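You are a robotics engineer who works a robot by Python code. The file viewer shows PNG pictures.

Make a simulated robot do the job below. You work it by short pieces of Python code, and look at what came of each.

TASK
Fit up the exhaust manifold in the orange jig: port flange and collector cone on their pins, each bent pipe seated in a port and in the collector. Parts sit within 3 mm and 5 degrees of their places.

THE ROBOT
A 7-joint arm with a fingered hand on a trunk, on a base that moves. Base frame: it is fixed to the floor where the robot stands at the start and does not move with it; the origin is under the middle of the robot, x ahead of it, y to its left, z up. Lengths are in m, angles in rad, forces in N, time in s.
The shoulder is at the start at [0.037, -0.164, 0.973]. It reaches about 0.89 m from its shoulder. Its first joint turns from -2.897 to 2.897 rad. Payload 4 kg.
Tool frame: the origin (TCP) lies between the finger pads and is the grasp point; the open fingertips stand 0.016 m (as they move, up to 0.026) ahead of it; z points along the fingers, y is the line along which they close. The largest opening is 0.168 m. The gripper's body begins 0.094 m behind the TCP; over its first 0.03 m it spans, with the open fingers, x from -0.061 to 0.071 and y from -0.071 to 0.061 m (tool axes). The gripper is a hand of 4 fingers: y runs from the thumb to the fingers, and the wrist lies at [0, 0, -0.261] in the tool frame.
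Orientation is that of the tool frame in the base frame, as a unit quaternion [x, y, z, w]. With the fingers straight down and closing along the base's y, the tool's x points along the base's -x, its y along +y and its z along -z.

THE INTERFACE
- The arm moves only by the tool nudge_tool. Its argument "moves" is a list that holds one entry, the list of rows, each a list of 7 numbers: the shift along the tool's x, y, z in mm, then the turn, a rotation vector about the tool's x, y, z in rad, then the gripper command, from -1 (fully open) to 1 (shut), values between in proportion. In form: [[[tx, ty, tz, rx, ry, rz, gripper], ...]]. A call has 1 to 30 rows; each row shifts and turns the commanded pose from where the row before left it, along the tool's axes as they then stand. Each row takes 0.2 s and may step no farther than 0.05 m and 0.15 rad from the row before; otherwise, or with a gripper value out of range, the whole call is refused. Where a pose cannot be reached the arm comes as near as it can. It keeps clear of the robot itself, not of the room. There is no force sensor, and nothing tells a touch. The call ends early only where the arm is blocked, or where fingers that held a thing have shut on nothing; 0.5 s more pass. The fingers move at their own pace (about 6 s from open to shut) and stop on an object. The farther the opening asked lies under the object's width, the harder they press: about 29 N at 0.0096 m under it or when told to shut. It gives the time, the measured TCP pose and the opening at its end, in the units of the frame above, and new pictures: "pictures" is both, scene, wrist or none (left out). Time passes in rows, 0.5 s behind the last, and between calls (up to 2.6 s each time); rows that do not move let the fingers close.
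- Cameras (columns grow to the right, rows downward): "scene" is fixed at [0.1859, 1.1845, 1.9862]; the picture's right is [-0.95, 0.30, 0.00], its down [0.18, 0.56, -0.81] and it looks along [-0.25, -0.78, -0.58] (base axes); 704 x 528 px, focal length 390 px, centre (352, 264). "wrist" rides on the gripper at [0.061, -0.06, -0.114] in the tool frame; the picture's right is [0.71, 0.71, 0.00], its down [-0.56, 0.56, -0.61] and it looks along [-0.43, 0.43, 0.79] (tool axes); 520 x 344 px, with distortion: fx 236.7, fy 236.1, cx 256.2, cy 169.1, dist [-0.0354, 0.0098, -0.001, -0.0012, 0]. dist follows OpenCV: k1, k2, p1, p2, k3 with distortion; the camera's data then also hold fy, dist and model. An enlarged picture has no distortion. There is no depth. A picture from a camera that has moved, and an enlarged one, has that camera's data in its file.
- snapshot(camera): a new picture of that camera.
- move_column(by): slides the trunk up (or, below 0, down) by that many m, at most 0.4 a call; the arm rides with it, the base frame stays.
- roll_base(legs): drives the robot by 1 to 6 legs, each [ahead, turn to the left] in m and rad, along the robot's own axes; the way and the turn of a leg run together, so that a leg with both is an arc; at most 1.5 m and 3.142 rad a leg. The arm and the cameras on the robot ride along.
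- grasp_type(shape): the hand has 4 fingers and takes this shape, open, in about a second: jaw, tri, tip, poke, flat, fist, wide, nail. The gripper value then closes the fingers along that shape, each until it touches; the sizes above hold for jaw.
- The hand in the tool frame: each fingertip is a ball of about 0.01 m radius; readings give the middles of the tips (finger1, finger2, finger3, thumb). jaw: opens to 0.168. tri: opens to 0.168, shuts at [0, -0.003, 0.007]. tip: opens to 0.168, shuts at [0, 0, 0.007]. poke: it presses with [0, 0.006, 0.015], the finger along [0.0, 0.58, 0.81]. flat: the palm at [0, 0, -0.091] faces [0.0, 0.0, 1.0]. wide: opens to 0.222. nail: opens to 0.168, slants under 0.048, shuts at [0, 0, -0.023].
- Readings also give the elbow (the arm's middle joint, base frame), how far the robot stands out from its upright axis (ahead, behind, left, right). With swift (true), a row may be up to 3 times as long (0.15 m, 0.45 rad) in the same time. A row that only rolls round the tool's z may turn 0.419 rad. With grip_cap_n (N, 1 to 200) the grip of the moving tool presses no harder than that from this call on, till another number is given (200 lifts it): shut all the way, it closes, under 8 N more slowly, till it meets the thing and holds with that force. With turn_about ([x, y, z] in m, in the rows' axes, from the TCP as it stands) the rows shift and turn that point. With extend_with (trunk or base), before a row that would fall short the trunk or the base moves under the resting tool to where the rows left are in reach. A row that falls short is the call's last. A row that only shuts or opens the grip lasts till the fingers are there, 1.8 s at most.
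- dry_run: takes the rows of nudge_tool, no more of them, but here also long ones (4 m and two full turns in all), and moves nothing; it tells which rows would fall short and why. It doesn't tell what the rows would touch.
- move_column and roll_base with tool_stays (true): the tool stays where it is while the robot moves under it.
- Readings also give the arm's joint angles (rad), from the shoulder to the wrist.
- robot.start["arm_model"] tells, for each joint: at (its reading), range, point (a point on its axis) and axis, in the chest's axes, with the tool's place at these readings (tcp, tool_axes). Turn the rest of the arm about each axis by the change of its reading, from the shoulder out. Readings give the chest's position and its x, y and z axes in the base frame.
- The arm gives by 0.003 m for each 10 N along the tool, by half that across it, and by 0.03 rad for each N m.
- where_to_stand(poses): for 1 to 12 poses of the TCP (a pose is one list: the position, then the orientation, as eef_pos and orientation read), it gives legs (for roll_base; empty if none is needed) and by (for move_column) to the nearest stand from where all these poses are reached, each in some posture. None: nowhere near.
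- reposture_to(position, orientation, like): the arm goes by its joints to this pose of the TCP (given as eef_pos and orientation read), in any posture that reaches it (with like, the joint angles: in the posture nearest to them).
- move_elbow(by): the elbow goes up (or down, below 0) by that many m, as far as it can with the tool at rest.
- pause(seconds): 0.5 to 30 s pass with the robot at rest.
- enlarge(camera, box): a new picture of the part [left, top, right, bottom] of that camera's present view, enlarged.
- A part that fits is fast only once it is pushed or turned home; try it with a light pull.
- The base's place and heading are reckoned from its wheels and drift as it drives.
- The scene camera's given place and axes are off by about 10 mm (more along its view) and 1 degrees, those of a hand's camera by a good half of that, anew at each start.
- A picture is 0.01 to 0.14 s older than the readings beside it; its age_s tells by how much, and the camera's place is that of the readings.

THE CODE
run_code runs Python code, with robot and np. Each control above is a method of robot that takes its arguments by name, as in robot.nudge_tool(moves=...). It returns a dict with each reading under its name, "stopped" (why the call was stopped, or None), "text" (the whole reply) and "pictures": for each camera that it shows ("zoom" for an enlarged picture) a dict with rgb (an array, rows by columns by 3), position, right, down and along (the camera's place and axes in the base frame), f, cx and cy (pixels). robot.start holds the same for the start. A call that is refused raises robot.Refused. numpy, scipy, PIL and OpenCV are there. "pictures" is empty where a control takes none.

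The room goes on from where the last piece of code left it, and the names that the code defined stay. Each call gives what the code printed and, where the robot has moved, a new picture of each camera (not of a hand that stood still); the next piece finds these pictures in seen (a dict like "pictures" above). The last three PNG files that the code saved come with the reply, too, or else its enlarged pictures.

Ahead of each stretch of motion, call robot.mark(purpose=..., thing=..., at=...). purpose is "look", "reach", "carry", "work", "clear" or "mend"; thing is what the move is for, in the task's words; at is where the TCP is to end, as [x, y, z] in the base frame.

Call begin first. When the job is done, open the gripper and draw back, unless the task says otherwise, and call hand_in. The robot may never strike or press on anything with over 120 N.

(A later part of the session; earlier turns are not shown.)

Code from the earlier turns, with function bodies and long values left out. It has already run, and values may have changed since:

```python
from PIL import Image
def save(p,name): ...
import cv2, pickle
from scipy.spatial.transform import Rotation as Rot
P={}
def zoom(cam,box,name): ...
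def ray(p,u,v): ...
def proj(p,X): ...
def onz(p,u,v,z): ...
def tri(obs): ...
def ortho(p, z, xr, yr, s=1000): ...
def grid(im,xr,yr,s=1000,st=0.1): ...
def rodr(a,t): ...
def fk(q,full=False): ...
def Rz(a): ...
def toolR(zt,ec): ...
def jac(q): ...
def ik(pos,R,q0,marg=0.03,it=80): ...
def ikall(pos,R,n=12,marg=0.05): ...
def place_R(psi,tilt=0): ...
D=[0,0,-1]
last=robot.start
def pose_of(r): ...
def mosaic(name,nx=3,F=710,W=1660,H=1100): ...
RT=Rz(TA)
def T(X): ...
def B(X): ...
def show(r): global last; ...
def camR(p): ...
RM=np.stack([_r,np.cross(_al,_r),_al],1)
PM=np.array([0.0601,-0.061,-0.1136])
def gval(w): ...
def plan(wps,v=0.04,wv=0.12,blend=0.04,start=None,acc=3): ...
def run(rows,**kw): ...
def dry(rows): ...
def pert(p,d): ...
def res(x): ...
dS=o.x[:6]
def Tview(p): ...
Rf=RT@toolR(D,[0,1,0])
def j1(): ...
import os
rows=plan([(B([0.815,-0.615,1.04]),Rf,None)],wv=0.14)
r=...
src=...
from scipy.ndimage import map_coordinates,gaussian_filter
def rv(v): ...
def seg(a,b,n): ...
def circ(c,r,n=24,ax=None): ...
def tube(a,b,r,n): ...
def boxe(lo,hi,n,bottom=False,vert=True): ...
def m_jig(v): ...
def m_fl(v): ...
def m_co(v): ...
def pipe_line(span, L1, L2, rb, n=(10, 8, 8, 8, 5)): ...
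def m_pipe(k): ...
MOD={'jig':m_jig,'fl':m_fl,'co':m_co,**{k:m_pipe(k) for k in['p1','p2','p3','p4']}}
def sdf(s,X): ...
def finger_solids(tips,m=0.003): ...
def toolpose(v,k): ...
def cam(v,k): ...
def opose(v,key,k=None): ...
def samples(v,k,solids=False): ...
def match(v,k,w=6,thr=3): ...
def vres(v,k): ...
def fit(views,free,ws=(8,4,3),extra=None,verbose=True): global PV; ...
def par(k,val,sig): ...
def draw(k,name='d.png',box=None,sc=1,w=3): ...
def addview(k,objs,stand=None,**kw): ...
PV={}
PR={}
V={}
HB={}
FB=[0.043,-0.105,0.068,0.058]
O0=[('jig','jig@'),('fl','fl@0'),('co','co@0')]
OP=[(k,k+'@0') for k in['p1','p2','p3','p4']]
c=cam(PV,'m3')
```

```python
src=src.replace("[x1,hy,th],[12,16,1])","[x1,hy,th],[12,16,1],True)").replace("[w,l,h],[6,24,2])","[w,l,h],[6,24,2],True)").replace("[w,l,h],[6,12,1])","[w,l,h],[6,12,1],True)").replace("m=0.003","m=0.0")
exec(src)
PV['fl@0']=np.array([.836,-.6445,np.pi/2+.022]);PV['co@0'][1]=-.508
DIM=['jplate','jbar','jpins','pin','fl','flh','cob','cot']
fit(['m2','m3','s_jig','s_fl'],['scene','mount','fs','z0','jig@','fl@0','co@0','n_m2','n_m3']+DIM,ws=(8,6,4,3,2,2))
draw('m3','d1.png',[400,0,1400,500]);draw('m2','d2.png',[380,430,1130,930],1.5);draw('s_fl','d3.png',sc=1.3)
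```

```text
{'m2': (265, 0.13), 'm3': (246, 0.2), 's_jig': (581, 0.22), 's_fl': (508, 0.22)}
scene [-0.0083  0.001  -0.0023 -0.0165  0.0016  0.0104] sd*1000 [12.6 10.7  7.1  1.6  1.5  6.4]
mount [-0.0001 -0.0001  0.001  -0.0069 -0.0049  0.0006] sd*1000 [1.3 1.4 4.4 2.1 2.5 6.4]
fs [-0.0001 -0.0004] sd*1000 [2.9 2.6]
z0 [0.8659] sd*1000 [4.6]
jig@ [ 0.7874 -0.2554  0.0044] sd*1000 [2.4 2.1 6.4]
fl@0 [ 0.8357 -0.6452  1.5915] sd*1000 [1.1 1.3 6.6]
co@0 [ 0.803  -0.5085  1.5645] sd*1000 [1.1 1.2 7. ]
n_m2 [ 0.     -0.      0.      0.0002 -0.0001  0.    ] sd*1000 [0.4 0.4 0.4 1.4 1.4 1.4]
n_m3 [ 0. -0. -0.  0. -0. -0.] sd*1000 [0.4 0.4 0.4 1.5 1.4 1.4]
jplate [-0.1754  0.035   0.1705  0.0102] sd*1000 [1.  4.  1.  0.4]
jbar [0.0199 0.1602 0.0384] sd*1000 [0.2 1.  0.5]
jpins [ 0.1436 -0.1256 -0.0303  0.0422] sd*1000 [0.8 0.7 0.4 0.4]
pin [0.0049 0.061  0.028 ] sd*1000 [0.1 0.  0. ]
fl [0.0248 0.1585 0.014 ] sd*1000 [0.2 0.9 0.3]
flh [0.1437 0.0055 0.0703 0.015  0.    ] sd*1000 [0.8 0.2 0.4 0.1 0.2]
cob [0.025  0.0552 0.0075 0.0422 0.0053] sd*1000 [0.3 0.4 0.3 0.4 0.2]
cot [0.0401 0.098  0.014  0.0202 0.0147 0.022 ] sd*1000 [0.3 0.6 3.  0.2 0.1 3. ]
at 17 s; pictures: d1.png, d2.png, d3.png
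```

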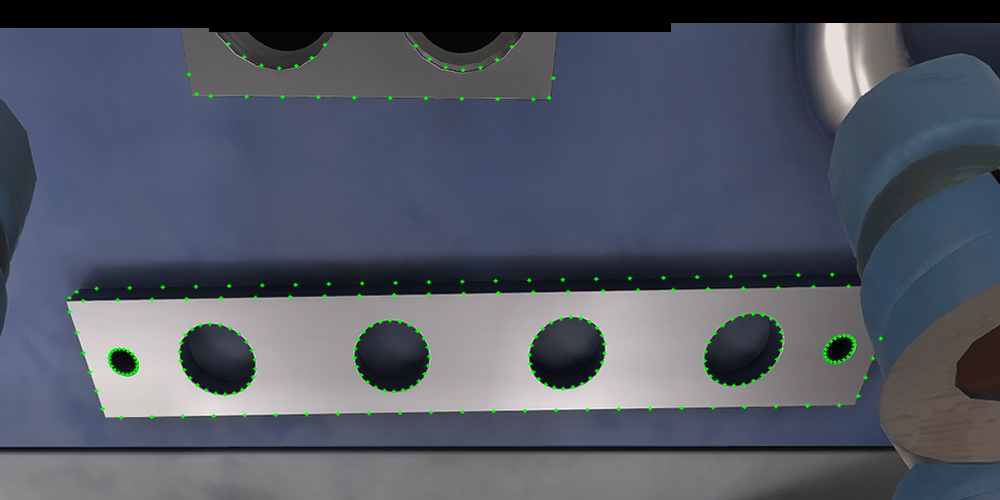

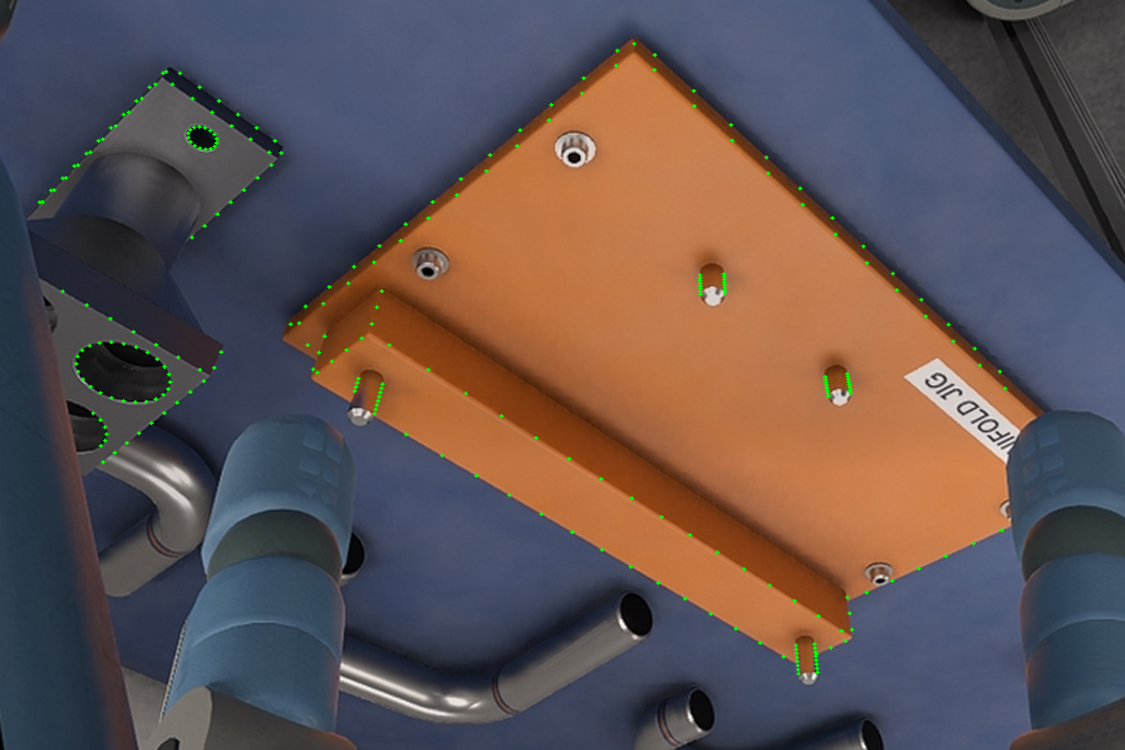

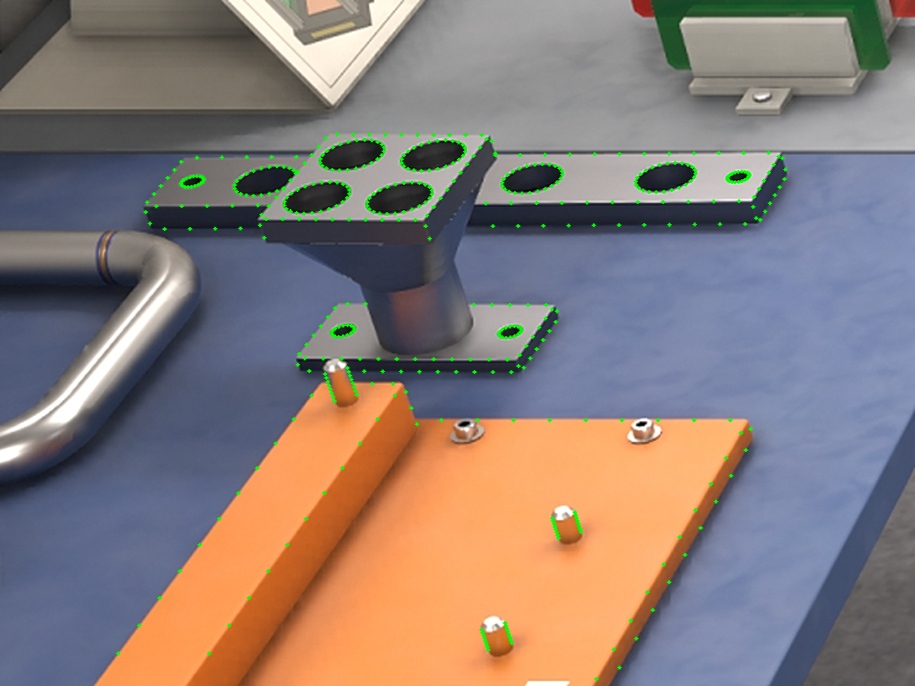

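```python
def tipsdraw(k,hk,name,box=None,sc=1,r=0.0095):
    c=cam(PV,k);x,R=toolpose(PV,hk);im=P[k]['rgb'];box=box or [0,0,im.shape[1],im.shape[0]]
    im=cv2.resize(np.ascontiguousarray(im[box[1]:box[3],box[0]:box[2]]),None,fx=sc,fy=sc,interpolation=cv2.INTER_CUBIC)
    for t in P[hk]['read']['fingertips']:
        C=x+R@np.array(t);w=c['position']-C;d=np.linalg.norm(w);w/=d;a=np.cross(w,[0,0,1]);a/=np.linalg.norm(a);b=np.cross(w,a)
        X=circ(C+w*r*r/d,r*np.sqrt(1-r*r/d/d),32,(a,b))[1]
        for u in proj(c,X):cv2.circle(im,tuple(int(round(a)) for a in(((u-box[:2])+.5)*sc-.5)*16),22,(0,255,0),-1,cv2.LINE_AA,4)
    Image.fromarray(im).save(name)
zoom('scene',[115,170,203,236],'s_h3');addview('s_h3',[],hand='m3')
tipsdraw('m3','m3','d1.png',[150,20,1550,850],0.9);tipsdraw('s_h3','m3','d2.png',[150,200,500,500],3)
```

```text
at 17 s; pictures: s_h3.png, d1.png, d2.png
```

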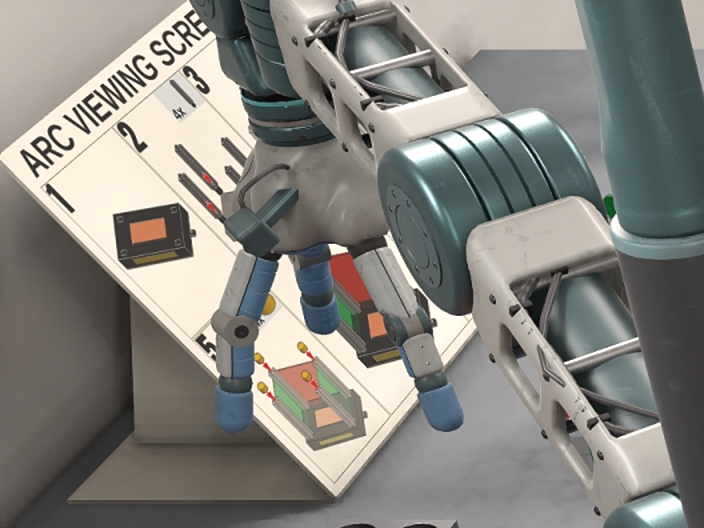

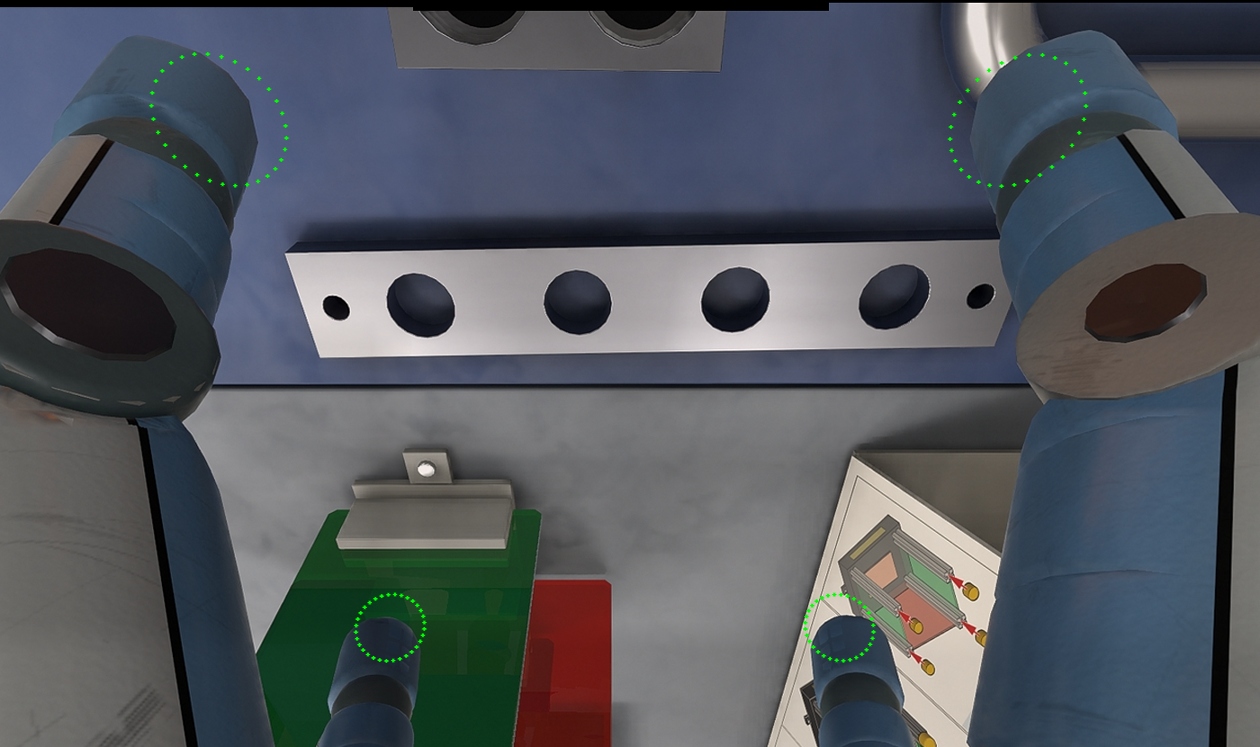

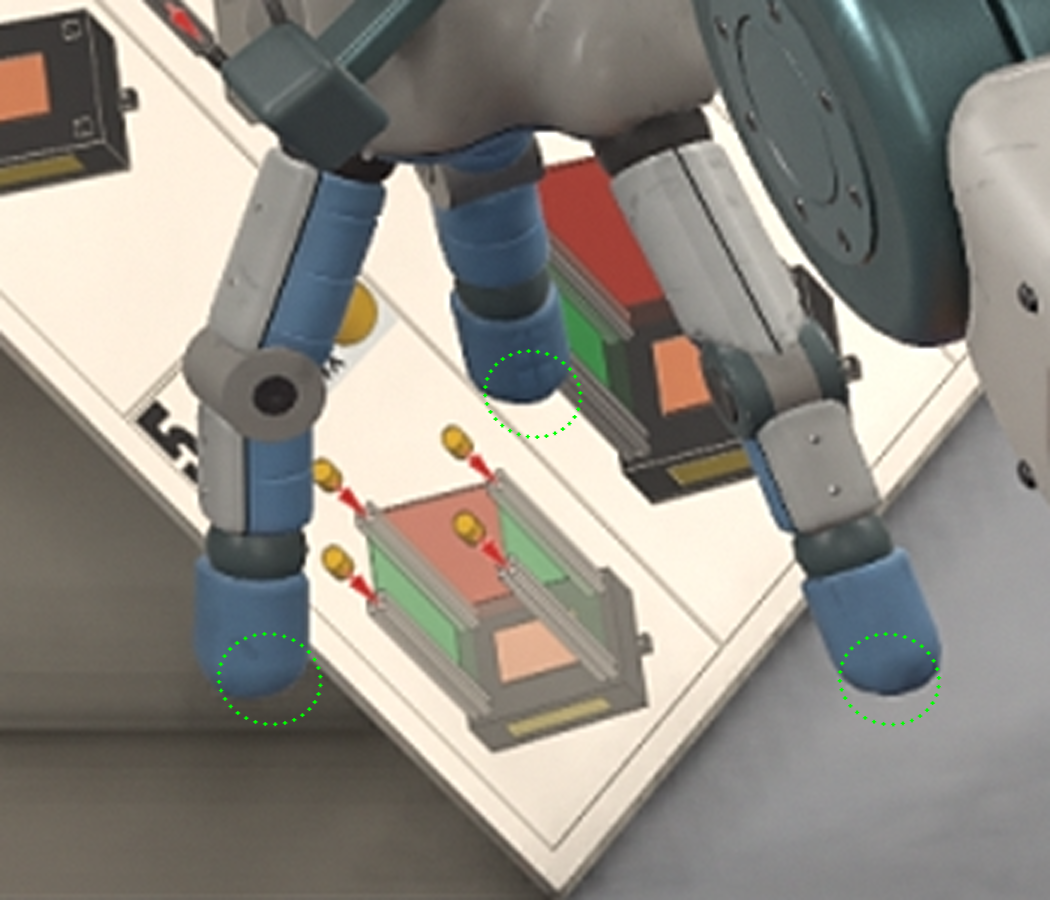

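```python
im=P['m3']['rgb'];cr=[cv2.resize(im[y:y+h,x:x+h],(640,640),interpolation=cv2.INTER_CUBIC) for x,y,h in[(200,40,256),(1216,40,256),(500,690,128),(1040,690,128)]]
Image.fromarray(np.vstack([np.hstack(cr[:2]),np.hstack(cr[2:])])).save('d1.png')
zoom('scene',[75,235,163,301],'s_p34');zoom('scene',[58,280,170,364],'s_p12')
addview('s_p34',O0+OP);addview('s_p12',O0+OP);addview('s_pipes',O0+OP);V['m2']['objs']=O0+OP
fit(['s_p34','s_p12','s_pipes'],['p1@0','p2@0','p3@0','p4@0','p1','p2','p3','p4','tube'],ws=(10,8,6,4,3,2))
os.remove('s_p34.png');os.remove('s_p12.png')
draw('s_p34','d2.png',sc=1.5);draw('s_p12','d3.png',sc=1.5)
```

```text
{'s_p34': (470, 0.31), 's_p12': (421, 0.41), 's_pipes': (522, 0.38)}
p1@0 [0.6665 0.119  3.1853] sd*1000 [0.5 0.3 6.9]
p2@0 [ 0.9861 -0.0044  1.5064] sd*1000 [0.4 0.7 8.6]
p3@0 [ 1.0374 -0.2328  1.6155] sd*1000 [0.4 0.6 5.9]
p4@0 [ 0.9477 -0.483  -1.5569] sd*1000 [0.5 1.  9.4]
p1 [0.1221 0.1175 0.0643] sd*1000 [0.4 1.1 0.9]
p2 [0.1035 0.1271 0.065 ] sd*1000 [0.6 0.9 0.7]
p3 [0.1543 0.1646 0.1003] sd*1000 [0.7 0.7 0.7]
p4 [0.1873 0.1561 0.1016] sd*1000 [0.9 1.4 1.3]
tube [0.0112 0.0402] sd*1000 [0.1 0.8]
at 17 s; pictures: d1.png, d2.png, d3.png
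```

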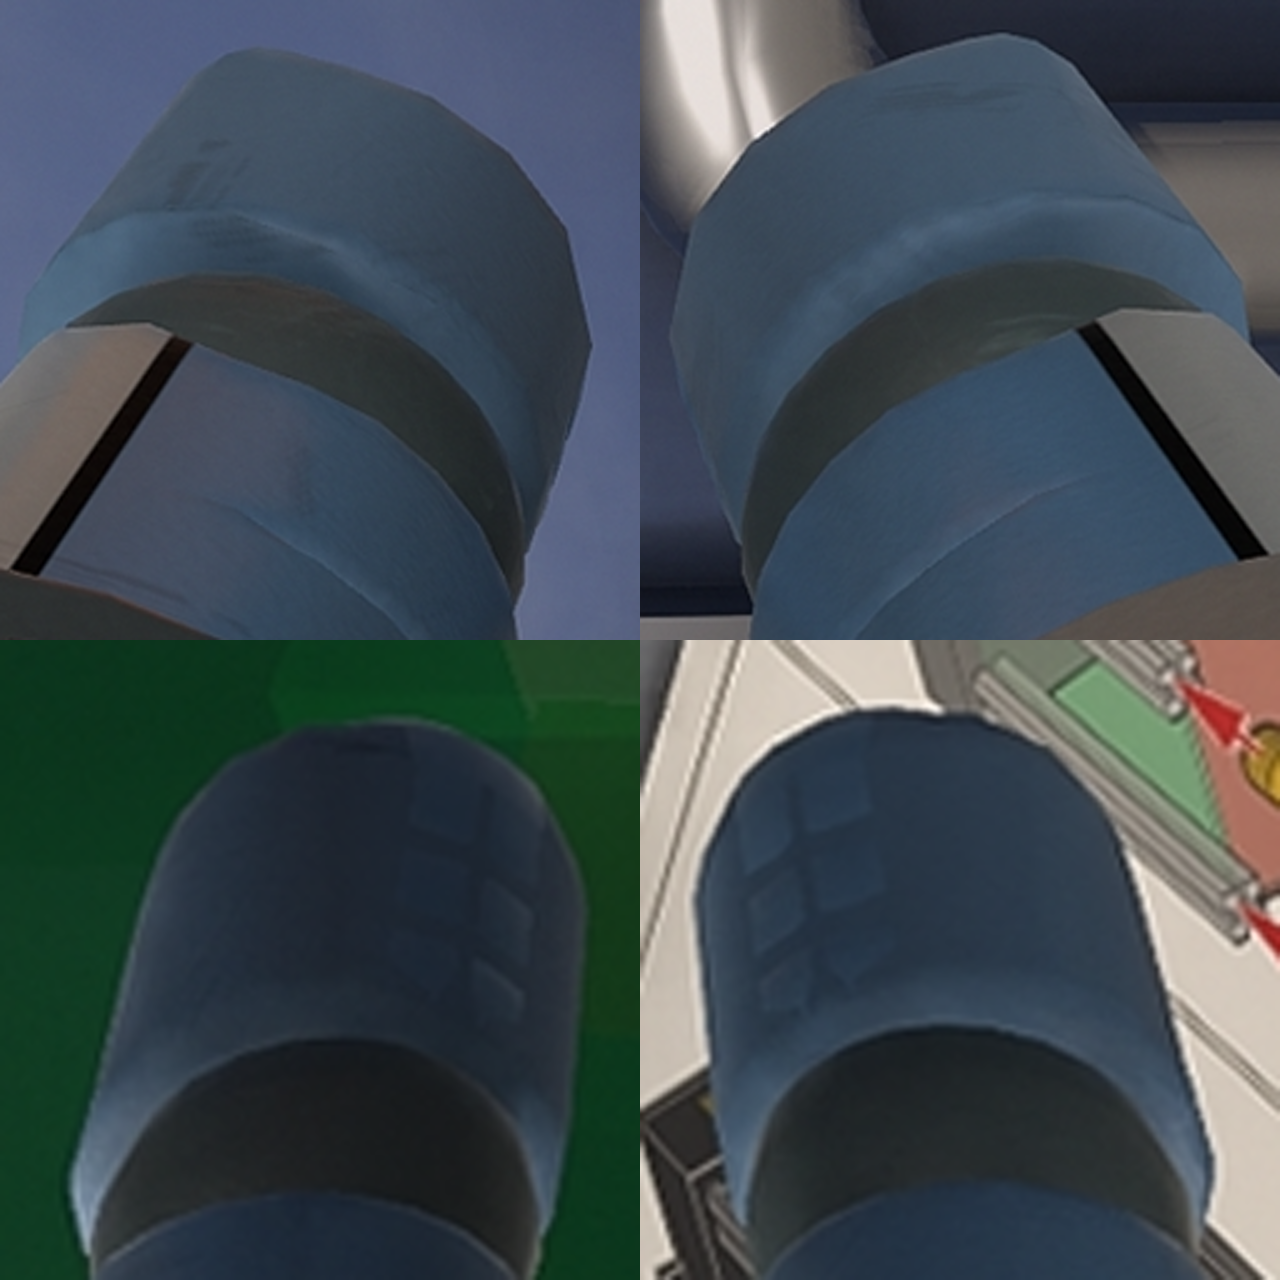

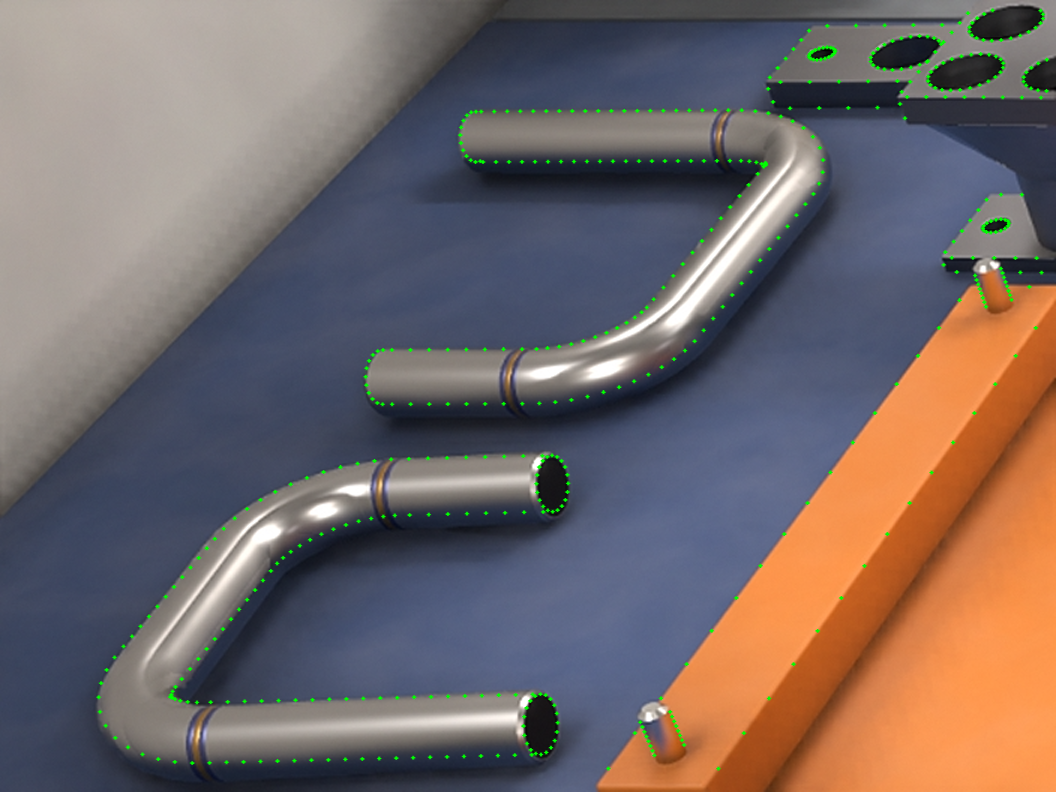

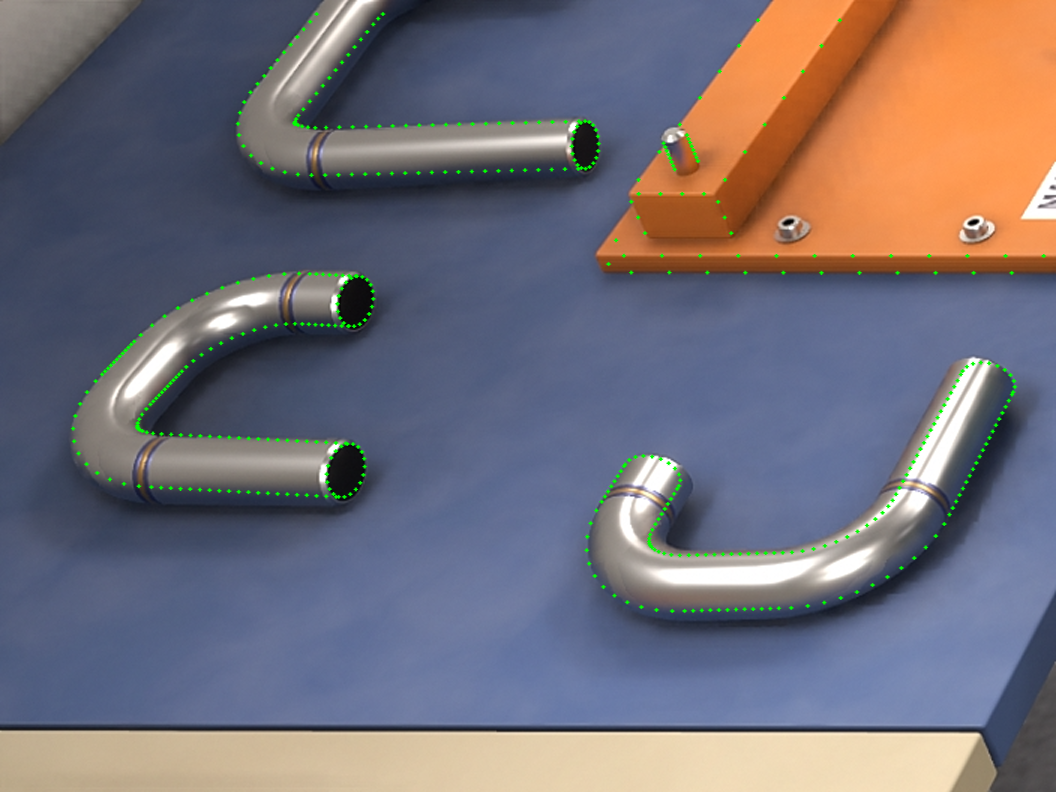

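```python
fl=PV['fl@0'];Rf=RT@toolR(D,[np.cos(fl[2]),np.sin(fl[2]),0])
rows=plan([(B([0.829,-0.638,0.995]),Rf,0.13),(B([fl[0],fl[1],0.94]),Rf,0.105),(B([fl[0],fl[1],0.912]),Rf,0.096)],v=0.012,blend=0.015)
r=dry(rows)
if 'every row' in r['text']:
    r=run(rows);print(r['fingertips']); q=mosaic('m4')
```

```text
14 rows: every row is in reach
fingertips at the last pose, as now bent (base frame): [[0.686, -0.822, 0.907], [0.649, -0.949, 0.906], [0.523, -0.911, 0.906], [0.56, -0.785, 0.906]]
stopped None t 20.2 T [ 0.8371 -0.6448  0.9124] w 0.0948 q [0.927, -0.391, 1.302, 0.251, 0.208, 1.587, -0.195] base [0.2797, -0.1883, -0.526] chest [0.279, -0.1874, 1.098]
[[0.0568, 0.0003, 0.0055], [-0.0004, 0.0567, 0.0061], [-0.0567, -0.0002, 0.0056], [0.0001, -0.0572, 0.0066]]
at 20 s; pictures: scene, wrist, m4.png
```

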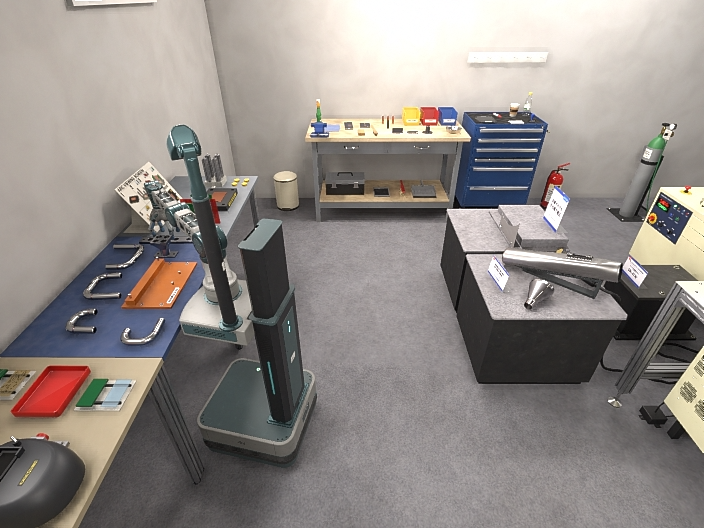

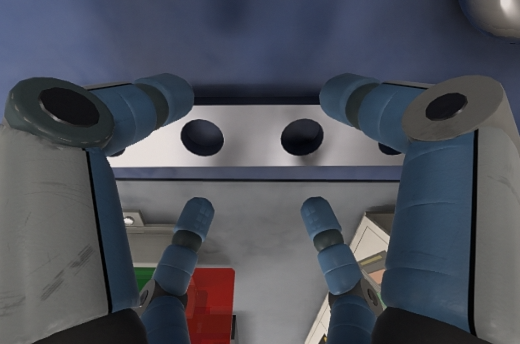

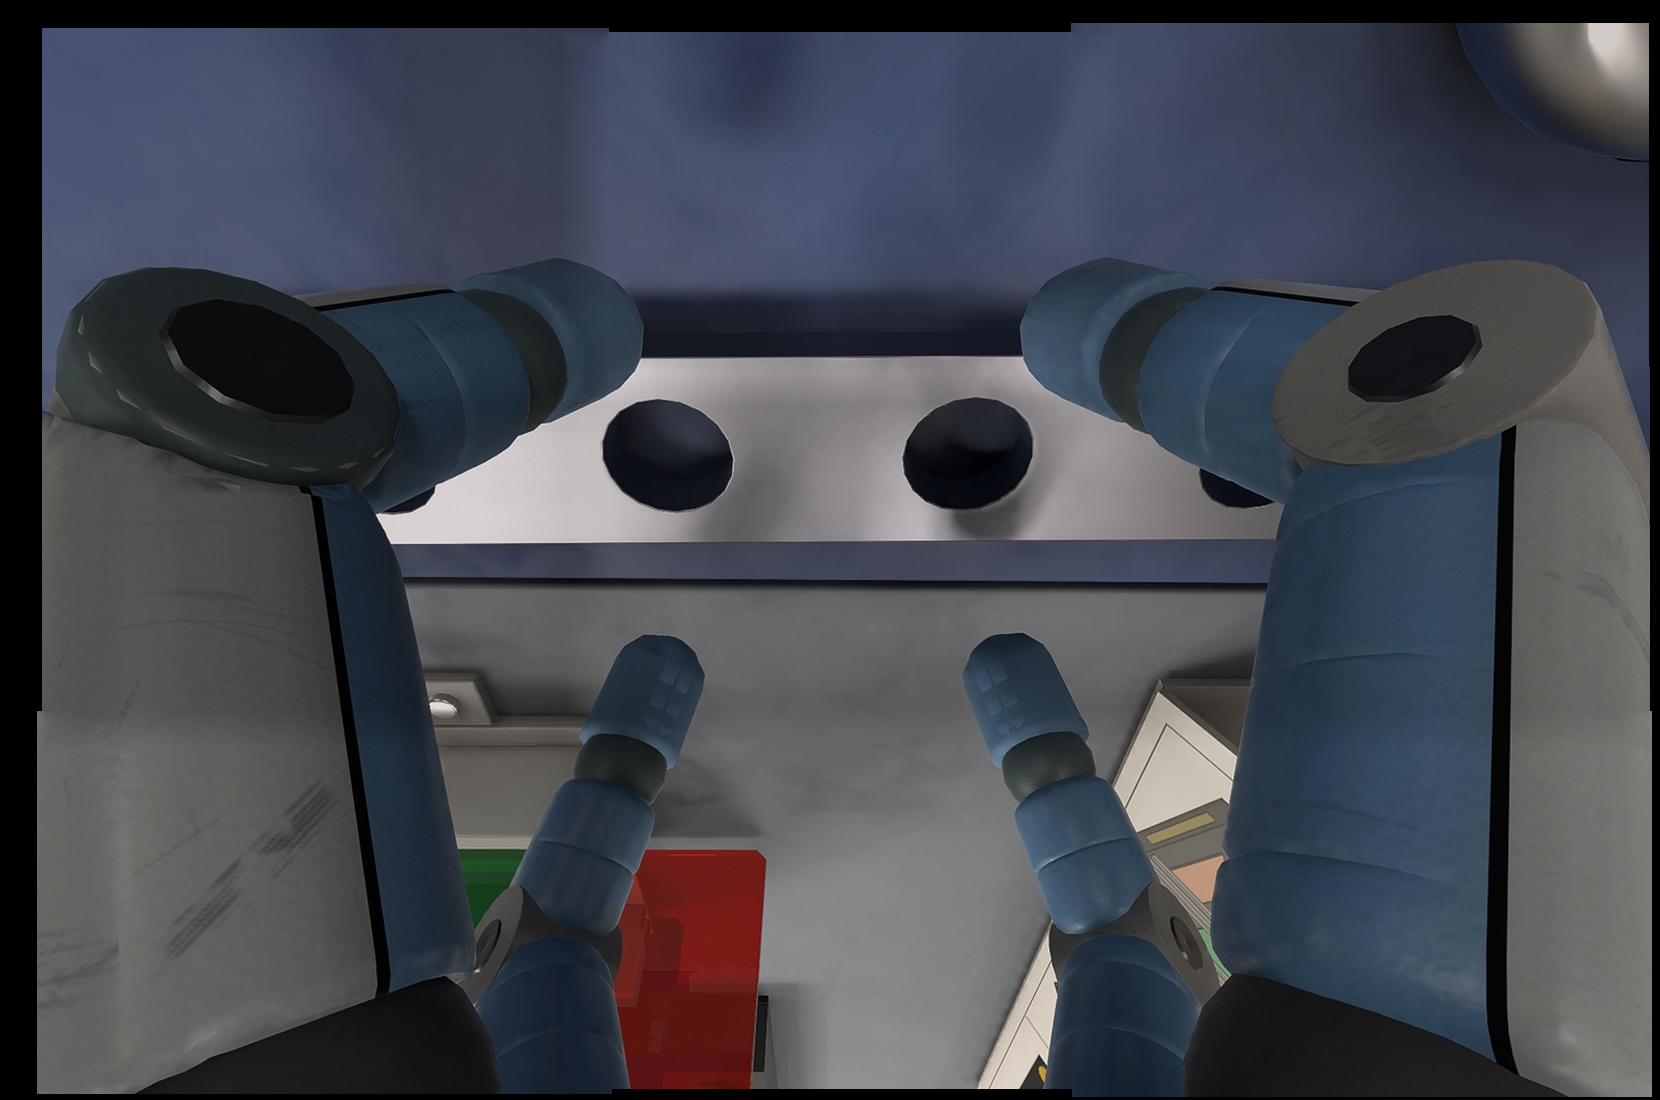

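```python
addview('m4',O0,'A');V['m2']['objs']=O0
par('fl',[.025,.1585,.012],[.002,.002,.0005])
PV['mount'][2]+=.005;PV['z0'][0]-=.005;PV['scene'][2]-=.005;PR['mount']=(np.array([0,0,.005,0,0,0]),np.array([.005,.005,.002,.01,.01,.01]))
fit(['m2','m3','m4','s_jig','s_fl'],['scene','mount','fs','z0','jig@','fl@0','co@0','n_m2','n_m3','n_m4']+DIM,ws=(6,4,3,2,2))
zoom('scene',[120,190,208,256],'s_h4');addview('s_h4',O0,hand='m4');os.remove('s_h4.png')
tipsdraw('m4','m4','d1.png',[450,220,1250,800],1.5);tipsdraw('s_h4','m4','d2.png',[130,130,530,480],3)
print(toolpose(PV,'m4'))
```

```text
{'m2': (282, 0.16), 'm3': (247, 0.2), 'm4': (88, 0.25), 's_jig': (582, 0.21), 's_fl': (507, 0.25)}
scene [-0.0052 -0.0052 -0.0047 -0.015   0.0011  0.0091] sd*1000 [11.7  8.2  5.6  1.6  1.5  6. ]
mount [ 0.0001 -0.0005  0.0051 -0.0089 -0.0076  0.0018] sd*1000 [1.1 1.3 2.  1.9 2.3 6.1]
fs [0.0004 0.0002] sd*1000 [2.9 2.5]
z0 [0.8641] sd*1000 [2.2]
jig@ [ 0.7875 -0.2566  0.0025] sd*1000 [2.3 1.6 6. ]
fl@0 [ 0.8353 -0.6458  1.5904] sd*1000 [0.8 1.2 6.3]
co@0 [ 0.8027 -0.5089  1.5631] sd*1000 [1.  1.1 6.7]
n_m2 [ 0.     -0.      0.0001 -0.0002 -0.      0.    ] sd*1000 [0.4 0.4 0.4 1.4 1.4 1.4]
n_m3 [-0.     -0.0002  0.0001 -0.0005 -0.0003 -0.    ] sd*1000 [0.3 0.3 0.3 1.4 1.3 1.2]
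n_m4 [ 0.      0.0002 -0.0001  0.0001  0.0001 -0.    ] sd*1000 [0.3 0.3 0.4 1.5 1.4 1.3]
jplate [-0.175   0.0351  0.1701  0.0102] sd*1000 [0.7 4.  0.7 0.4]
jbar [0.0198 0.1597 0.0382] sd*1000 [0.2 0.8 0.5]
jpins [ 0.1432 -0.1251 -0.0302  0.0421] sd*1000 [0.6 0.5 0.4 0.3]
pin [0.0049 0.061  0.028 ] sd*1000 [0.1 0.  0. ]
fl [0.0248 0.1582 0.0127] sd*1000 [0.1 0.6 0.3]
flh [0.1433 0.0055 0.0701 0.015  0.0001] sd*1000 [0.6 0.2 0.3 0.1 0.2]
cob [0.025  0.0552 0.007  0.042  0.0053] sd*1000 [0.3 0.3 0.3 0.3 0.2]
cot [0.04   0.0972 0.014  0.0201 0.0146 0.022 ] sd*1000 [0.2 0.5 3.  0.1 0.1 3. ]
(array([ 0.8389, -0.645 ,  0.9116]), array([[ 0.6944,  0.7195,  0.0043],
       [ 0.7195, -0.6945,  0.0034],
       [ 0.0055,  0.0007, -1.    ]]))
at 20 s; pictures: d1.png, d2.png
```

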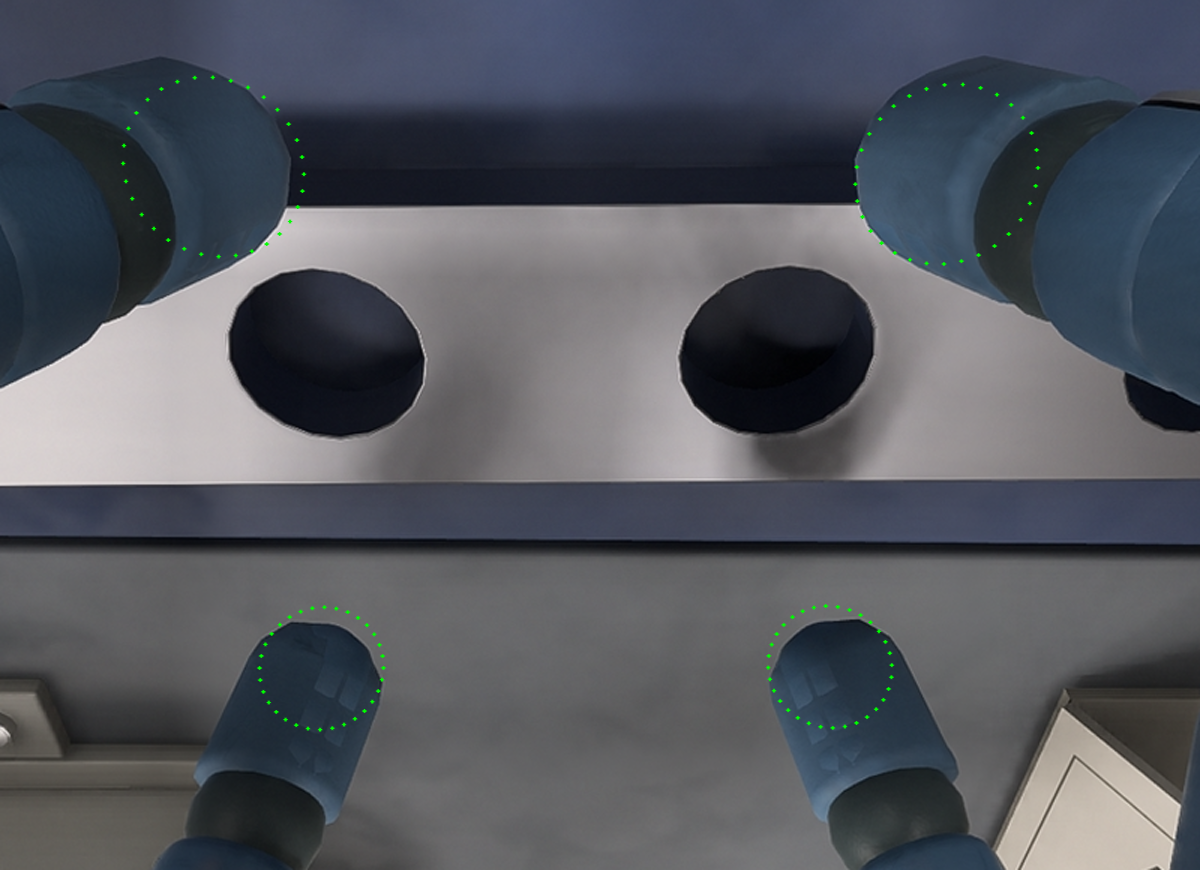

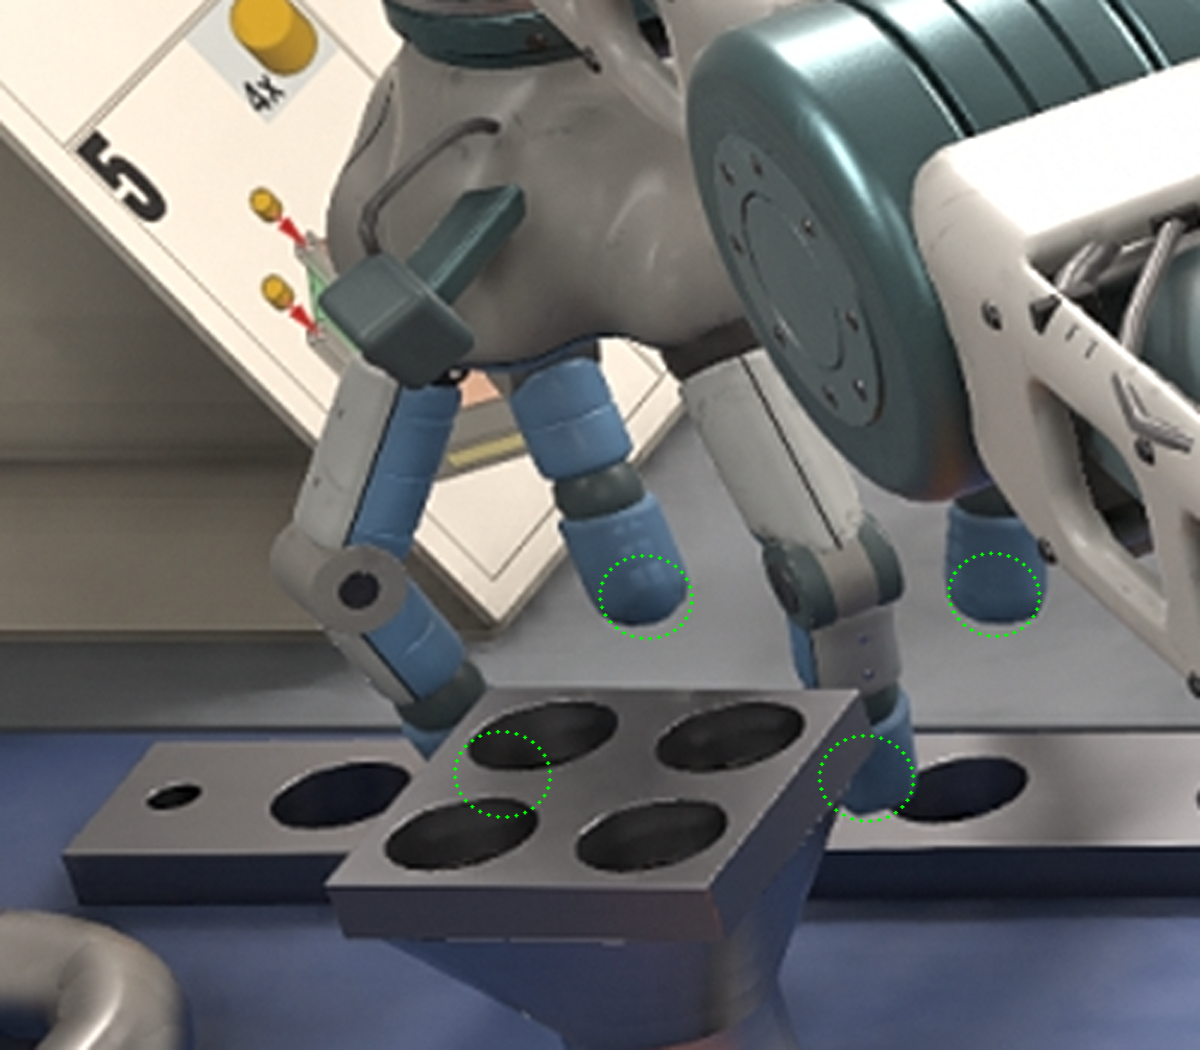

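```python
a=[];b=[]
for k in ['m0','m1','m2','m3','m4']:
    pp,R=pose_of(P[k]['read']);a.append(R.T@(P[k]['position']-pp));b.append(Rot.from_matrix(R.T@camR(P[k])@RM.T).as_rotvec())
print(np.array(a),np.array(b))
print(seen['wrist']['position'],P['m4']['position'])
fl=PV['fl@0'];Rf=RT@toolR(D,[np.cos(fl[2]),np.sin(fl[2]),0])
rows=plan([(B([fl[0]-.0005,fl[1],0.878]),Rf,0.096)],v=0.012)
r=dry(rows)
if 'every row' in r['text']:
    r=run(rows);print(r['fingertips']); q=mosaic('m5')
```

```text
[[ 0.0601 -0.0612 -0.1138]
 [ 0.0596 -0.0615 -0.113 ]
 [ 0.0594 -0.06   -0.113 ]
 [ 0.0615 -0.06   -0.1126]
 [ 0.0605 -0.0596 -0.1131]] [[ 0.0008 -0.0014 -0.0011]
 [-0.0018 -0.0005  0.0017]
 [ 0.0014  0.     -0.0012]
 [-0.0006  0.0006  0.0018]
 [-0.0003  0.0035 -0.0024]]
[ 0.6292 -0.7855  1.0256] [ 0.6292 -0.7855  1.0256]
5 rows: every row is in reach
fingertips at the last pose, as now bent (base frame): [[0.652, -0.84, 0.873], [0.629, -0.917, 0.873], [0.552, -0.895, 0.873], [0.574, -0.817, 0.872]]
stopped None t 21.7 T [ 0.8349 -0.6463  0.8778] w 0.0954 q [0.97, -0.445, 1.431, 0.124, 0.237, 1.585, -0.213] base [0.2797, -0.1883, -0.526] chest [0.279, -0.1874, 1.098]
[[0.0568, 0.0003, 0.0055], [-0.0004, 0.0567, 0.0061], [-0.0567, -0.0002, 0.0056], [0.0001, -0.0572, 0.0066]]
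at 22 s; pictures: scene, wrist, m5.png
```

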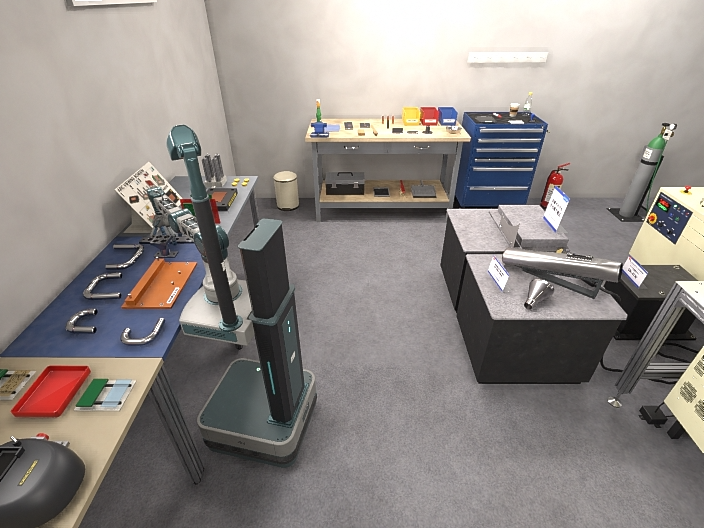

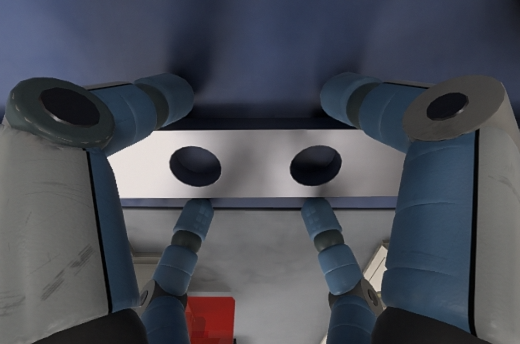

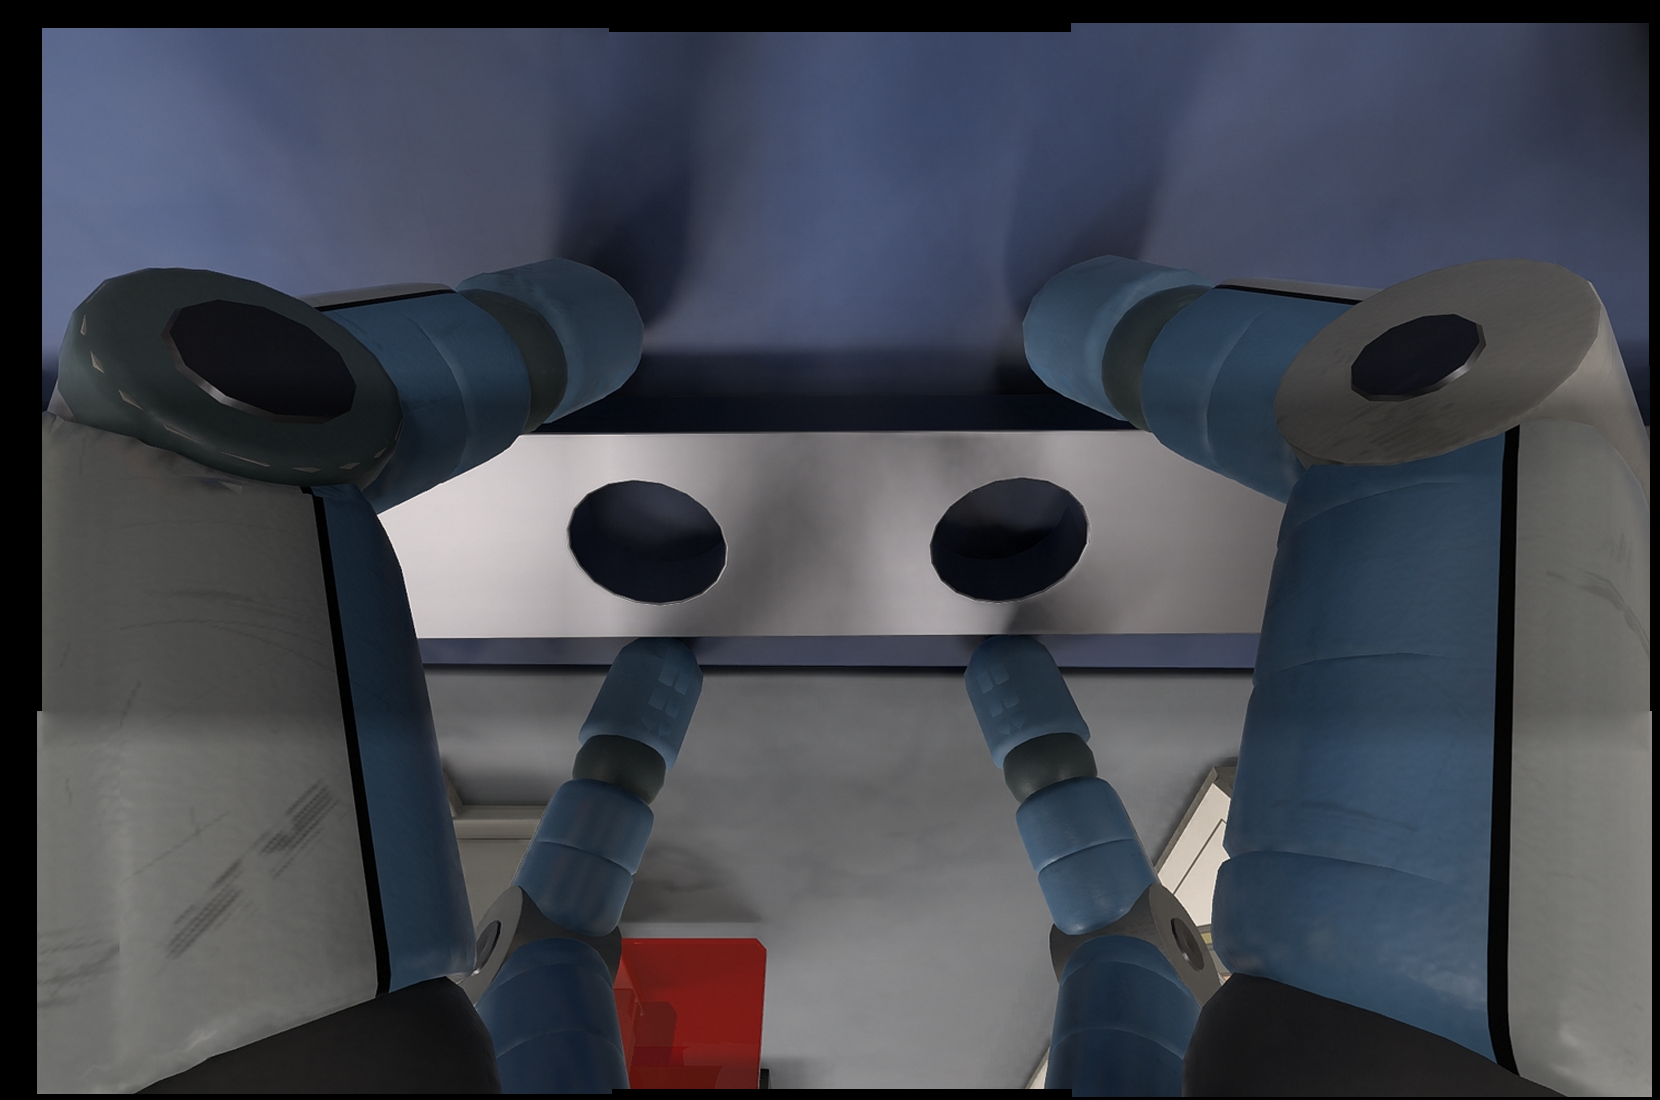

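```python
rows=[[0,0,1.2,0,0,0,gval(0.09)],[0,0,0,0,0,0,1.0]]
r=run(rows);print(r['fingertips']); q=mosaic('m6')
```

```text
stopped None t 23.1 T [ 0.8351 -0.6461  0.8765] w 0.0719 q [0.972, -0.449, 1.429, 0.131, 0.237, 1.58, -0.211] base [0.2797, -0.1883, -0.526] chest [0.279, -0.1872, 1.0979]
[[0.044, 0.0007, 0.0057], [-0.0004, 0.0443, 0.0065], [-0.0442, 0.0002, 0.0066], [-0.0004, -0.0438, 0.0064]]
at 23 s; pictures: scene, wrist, m6.png
```

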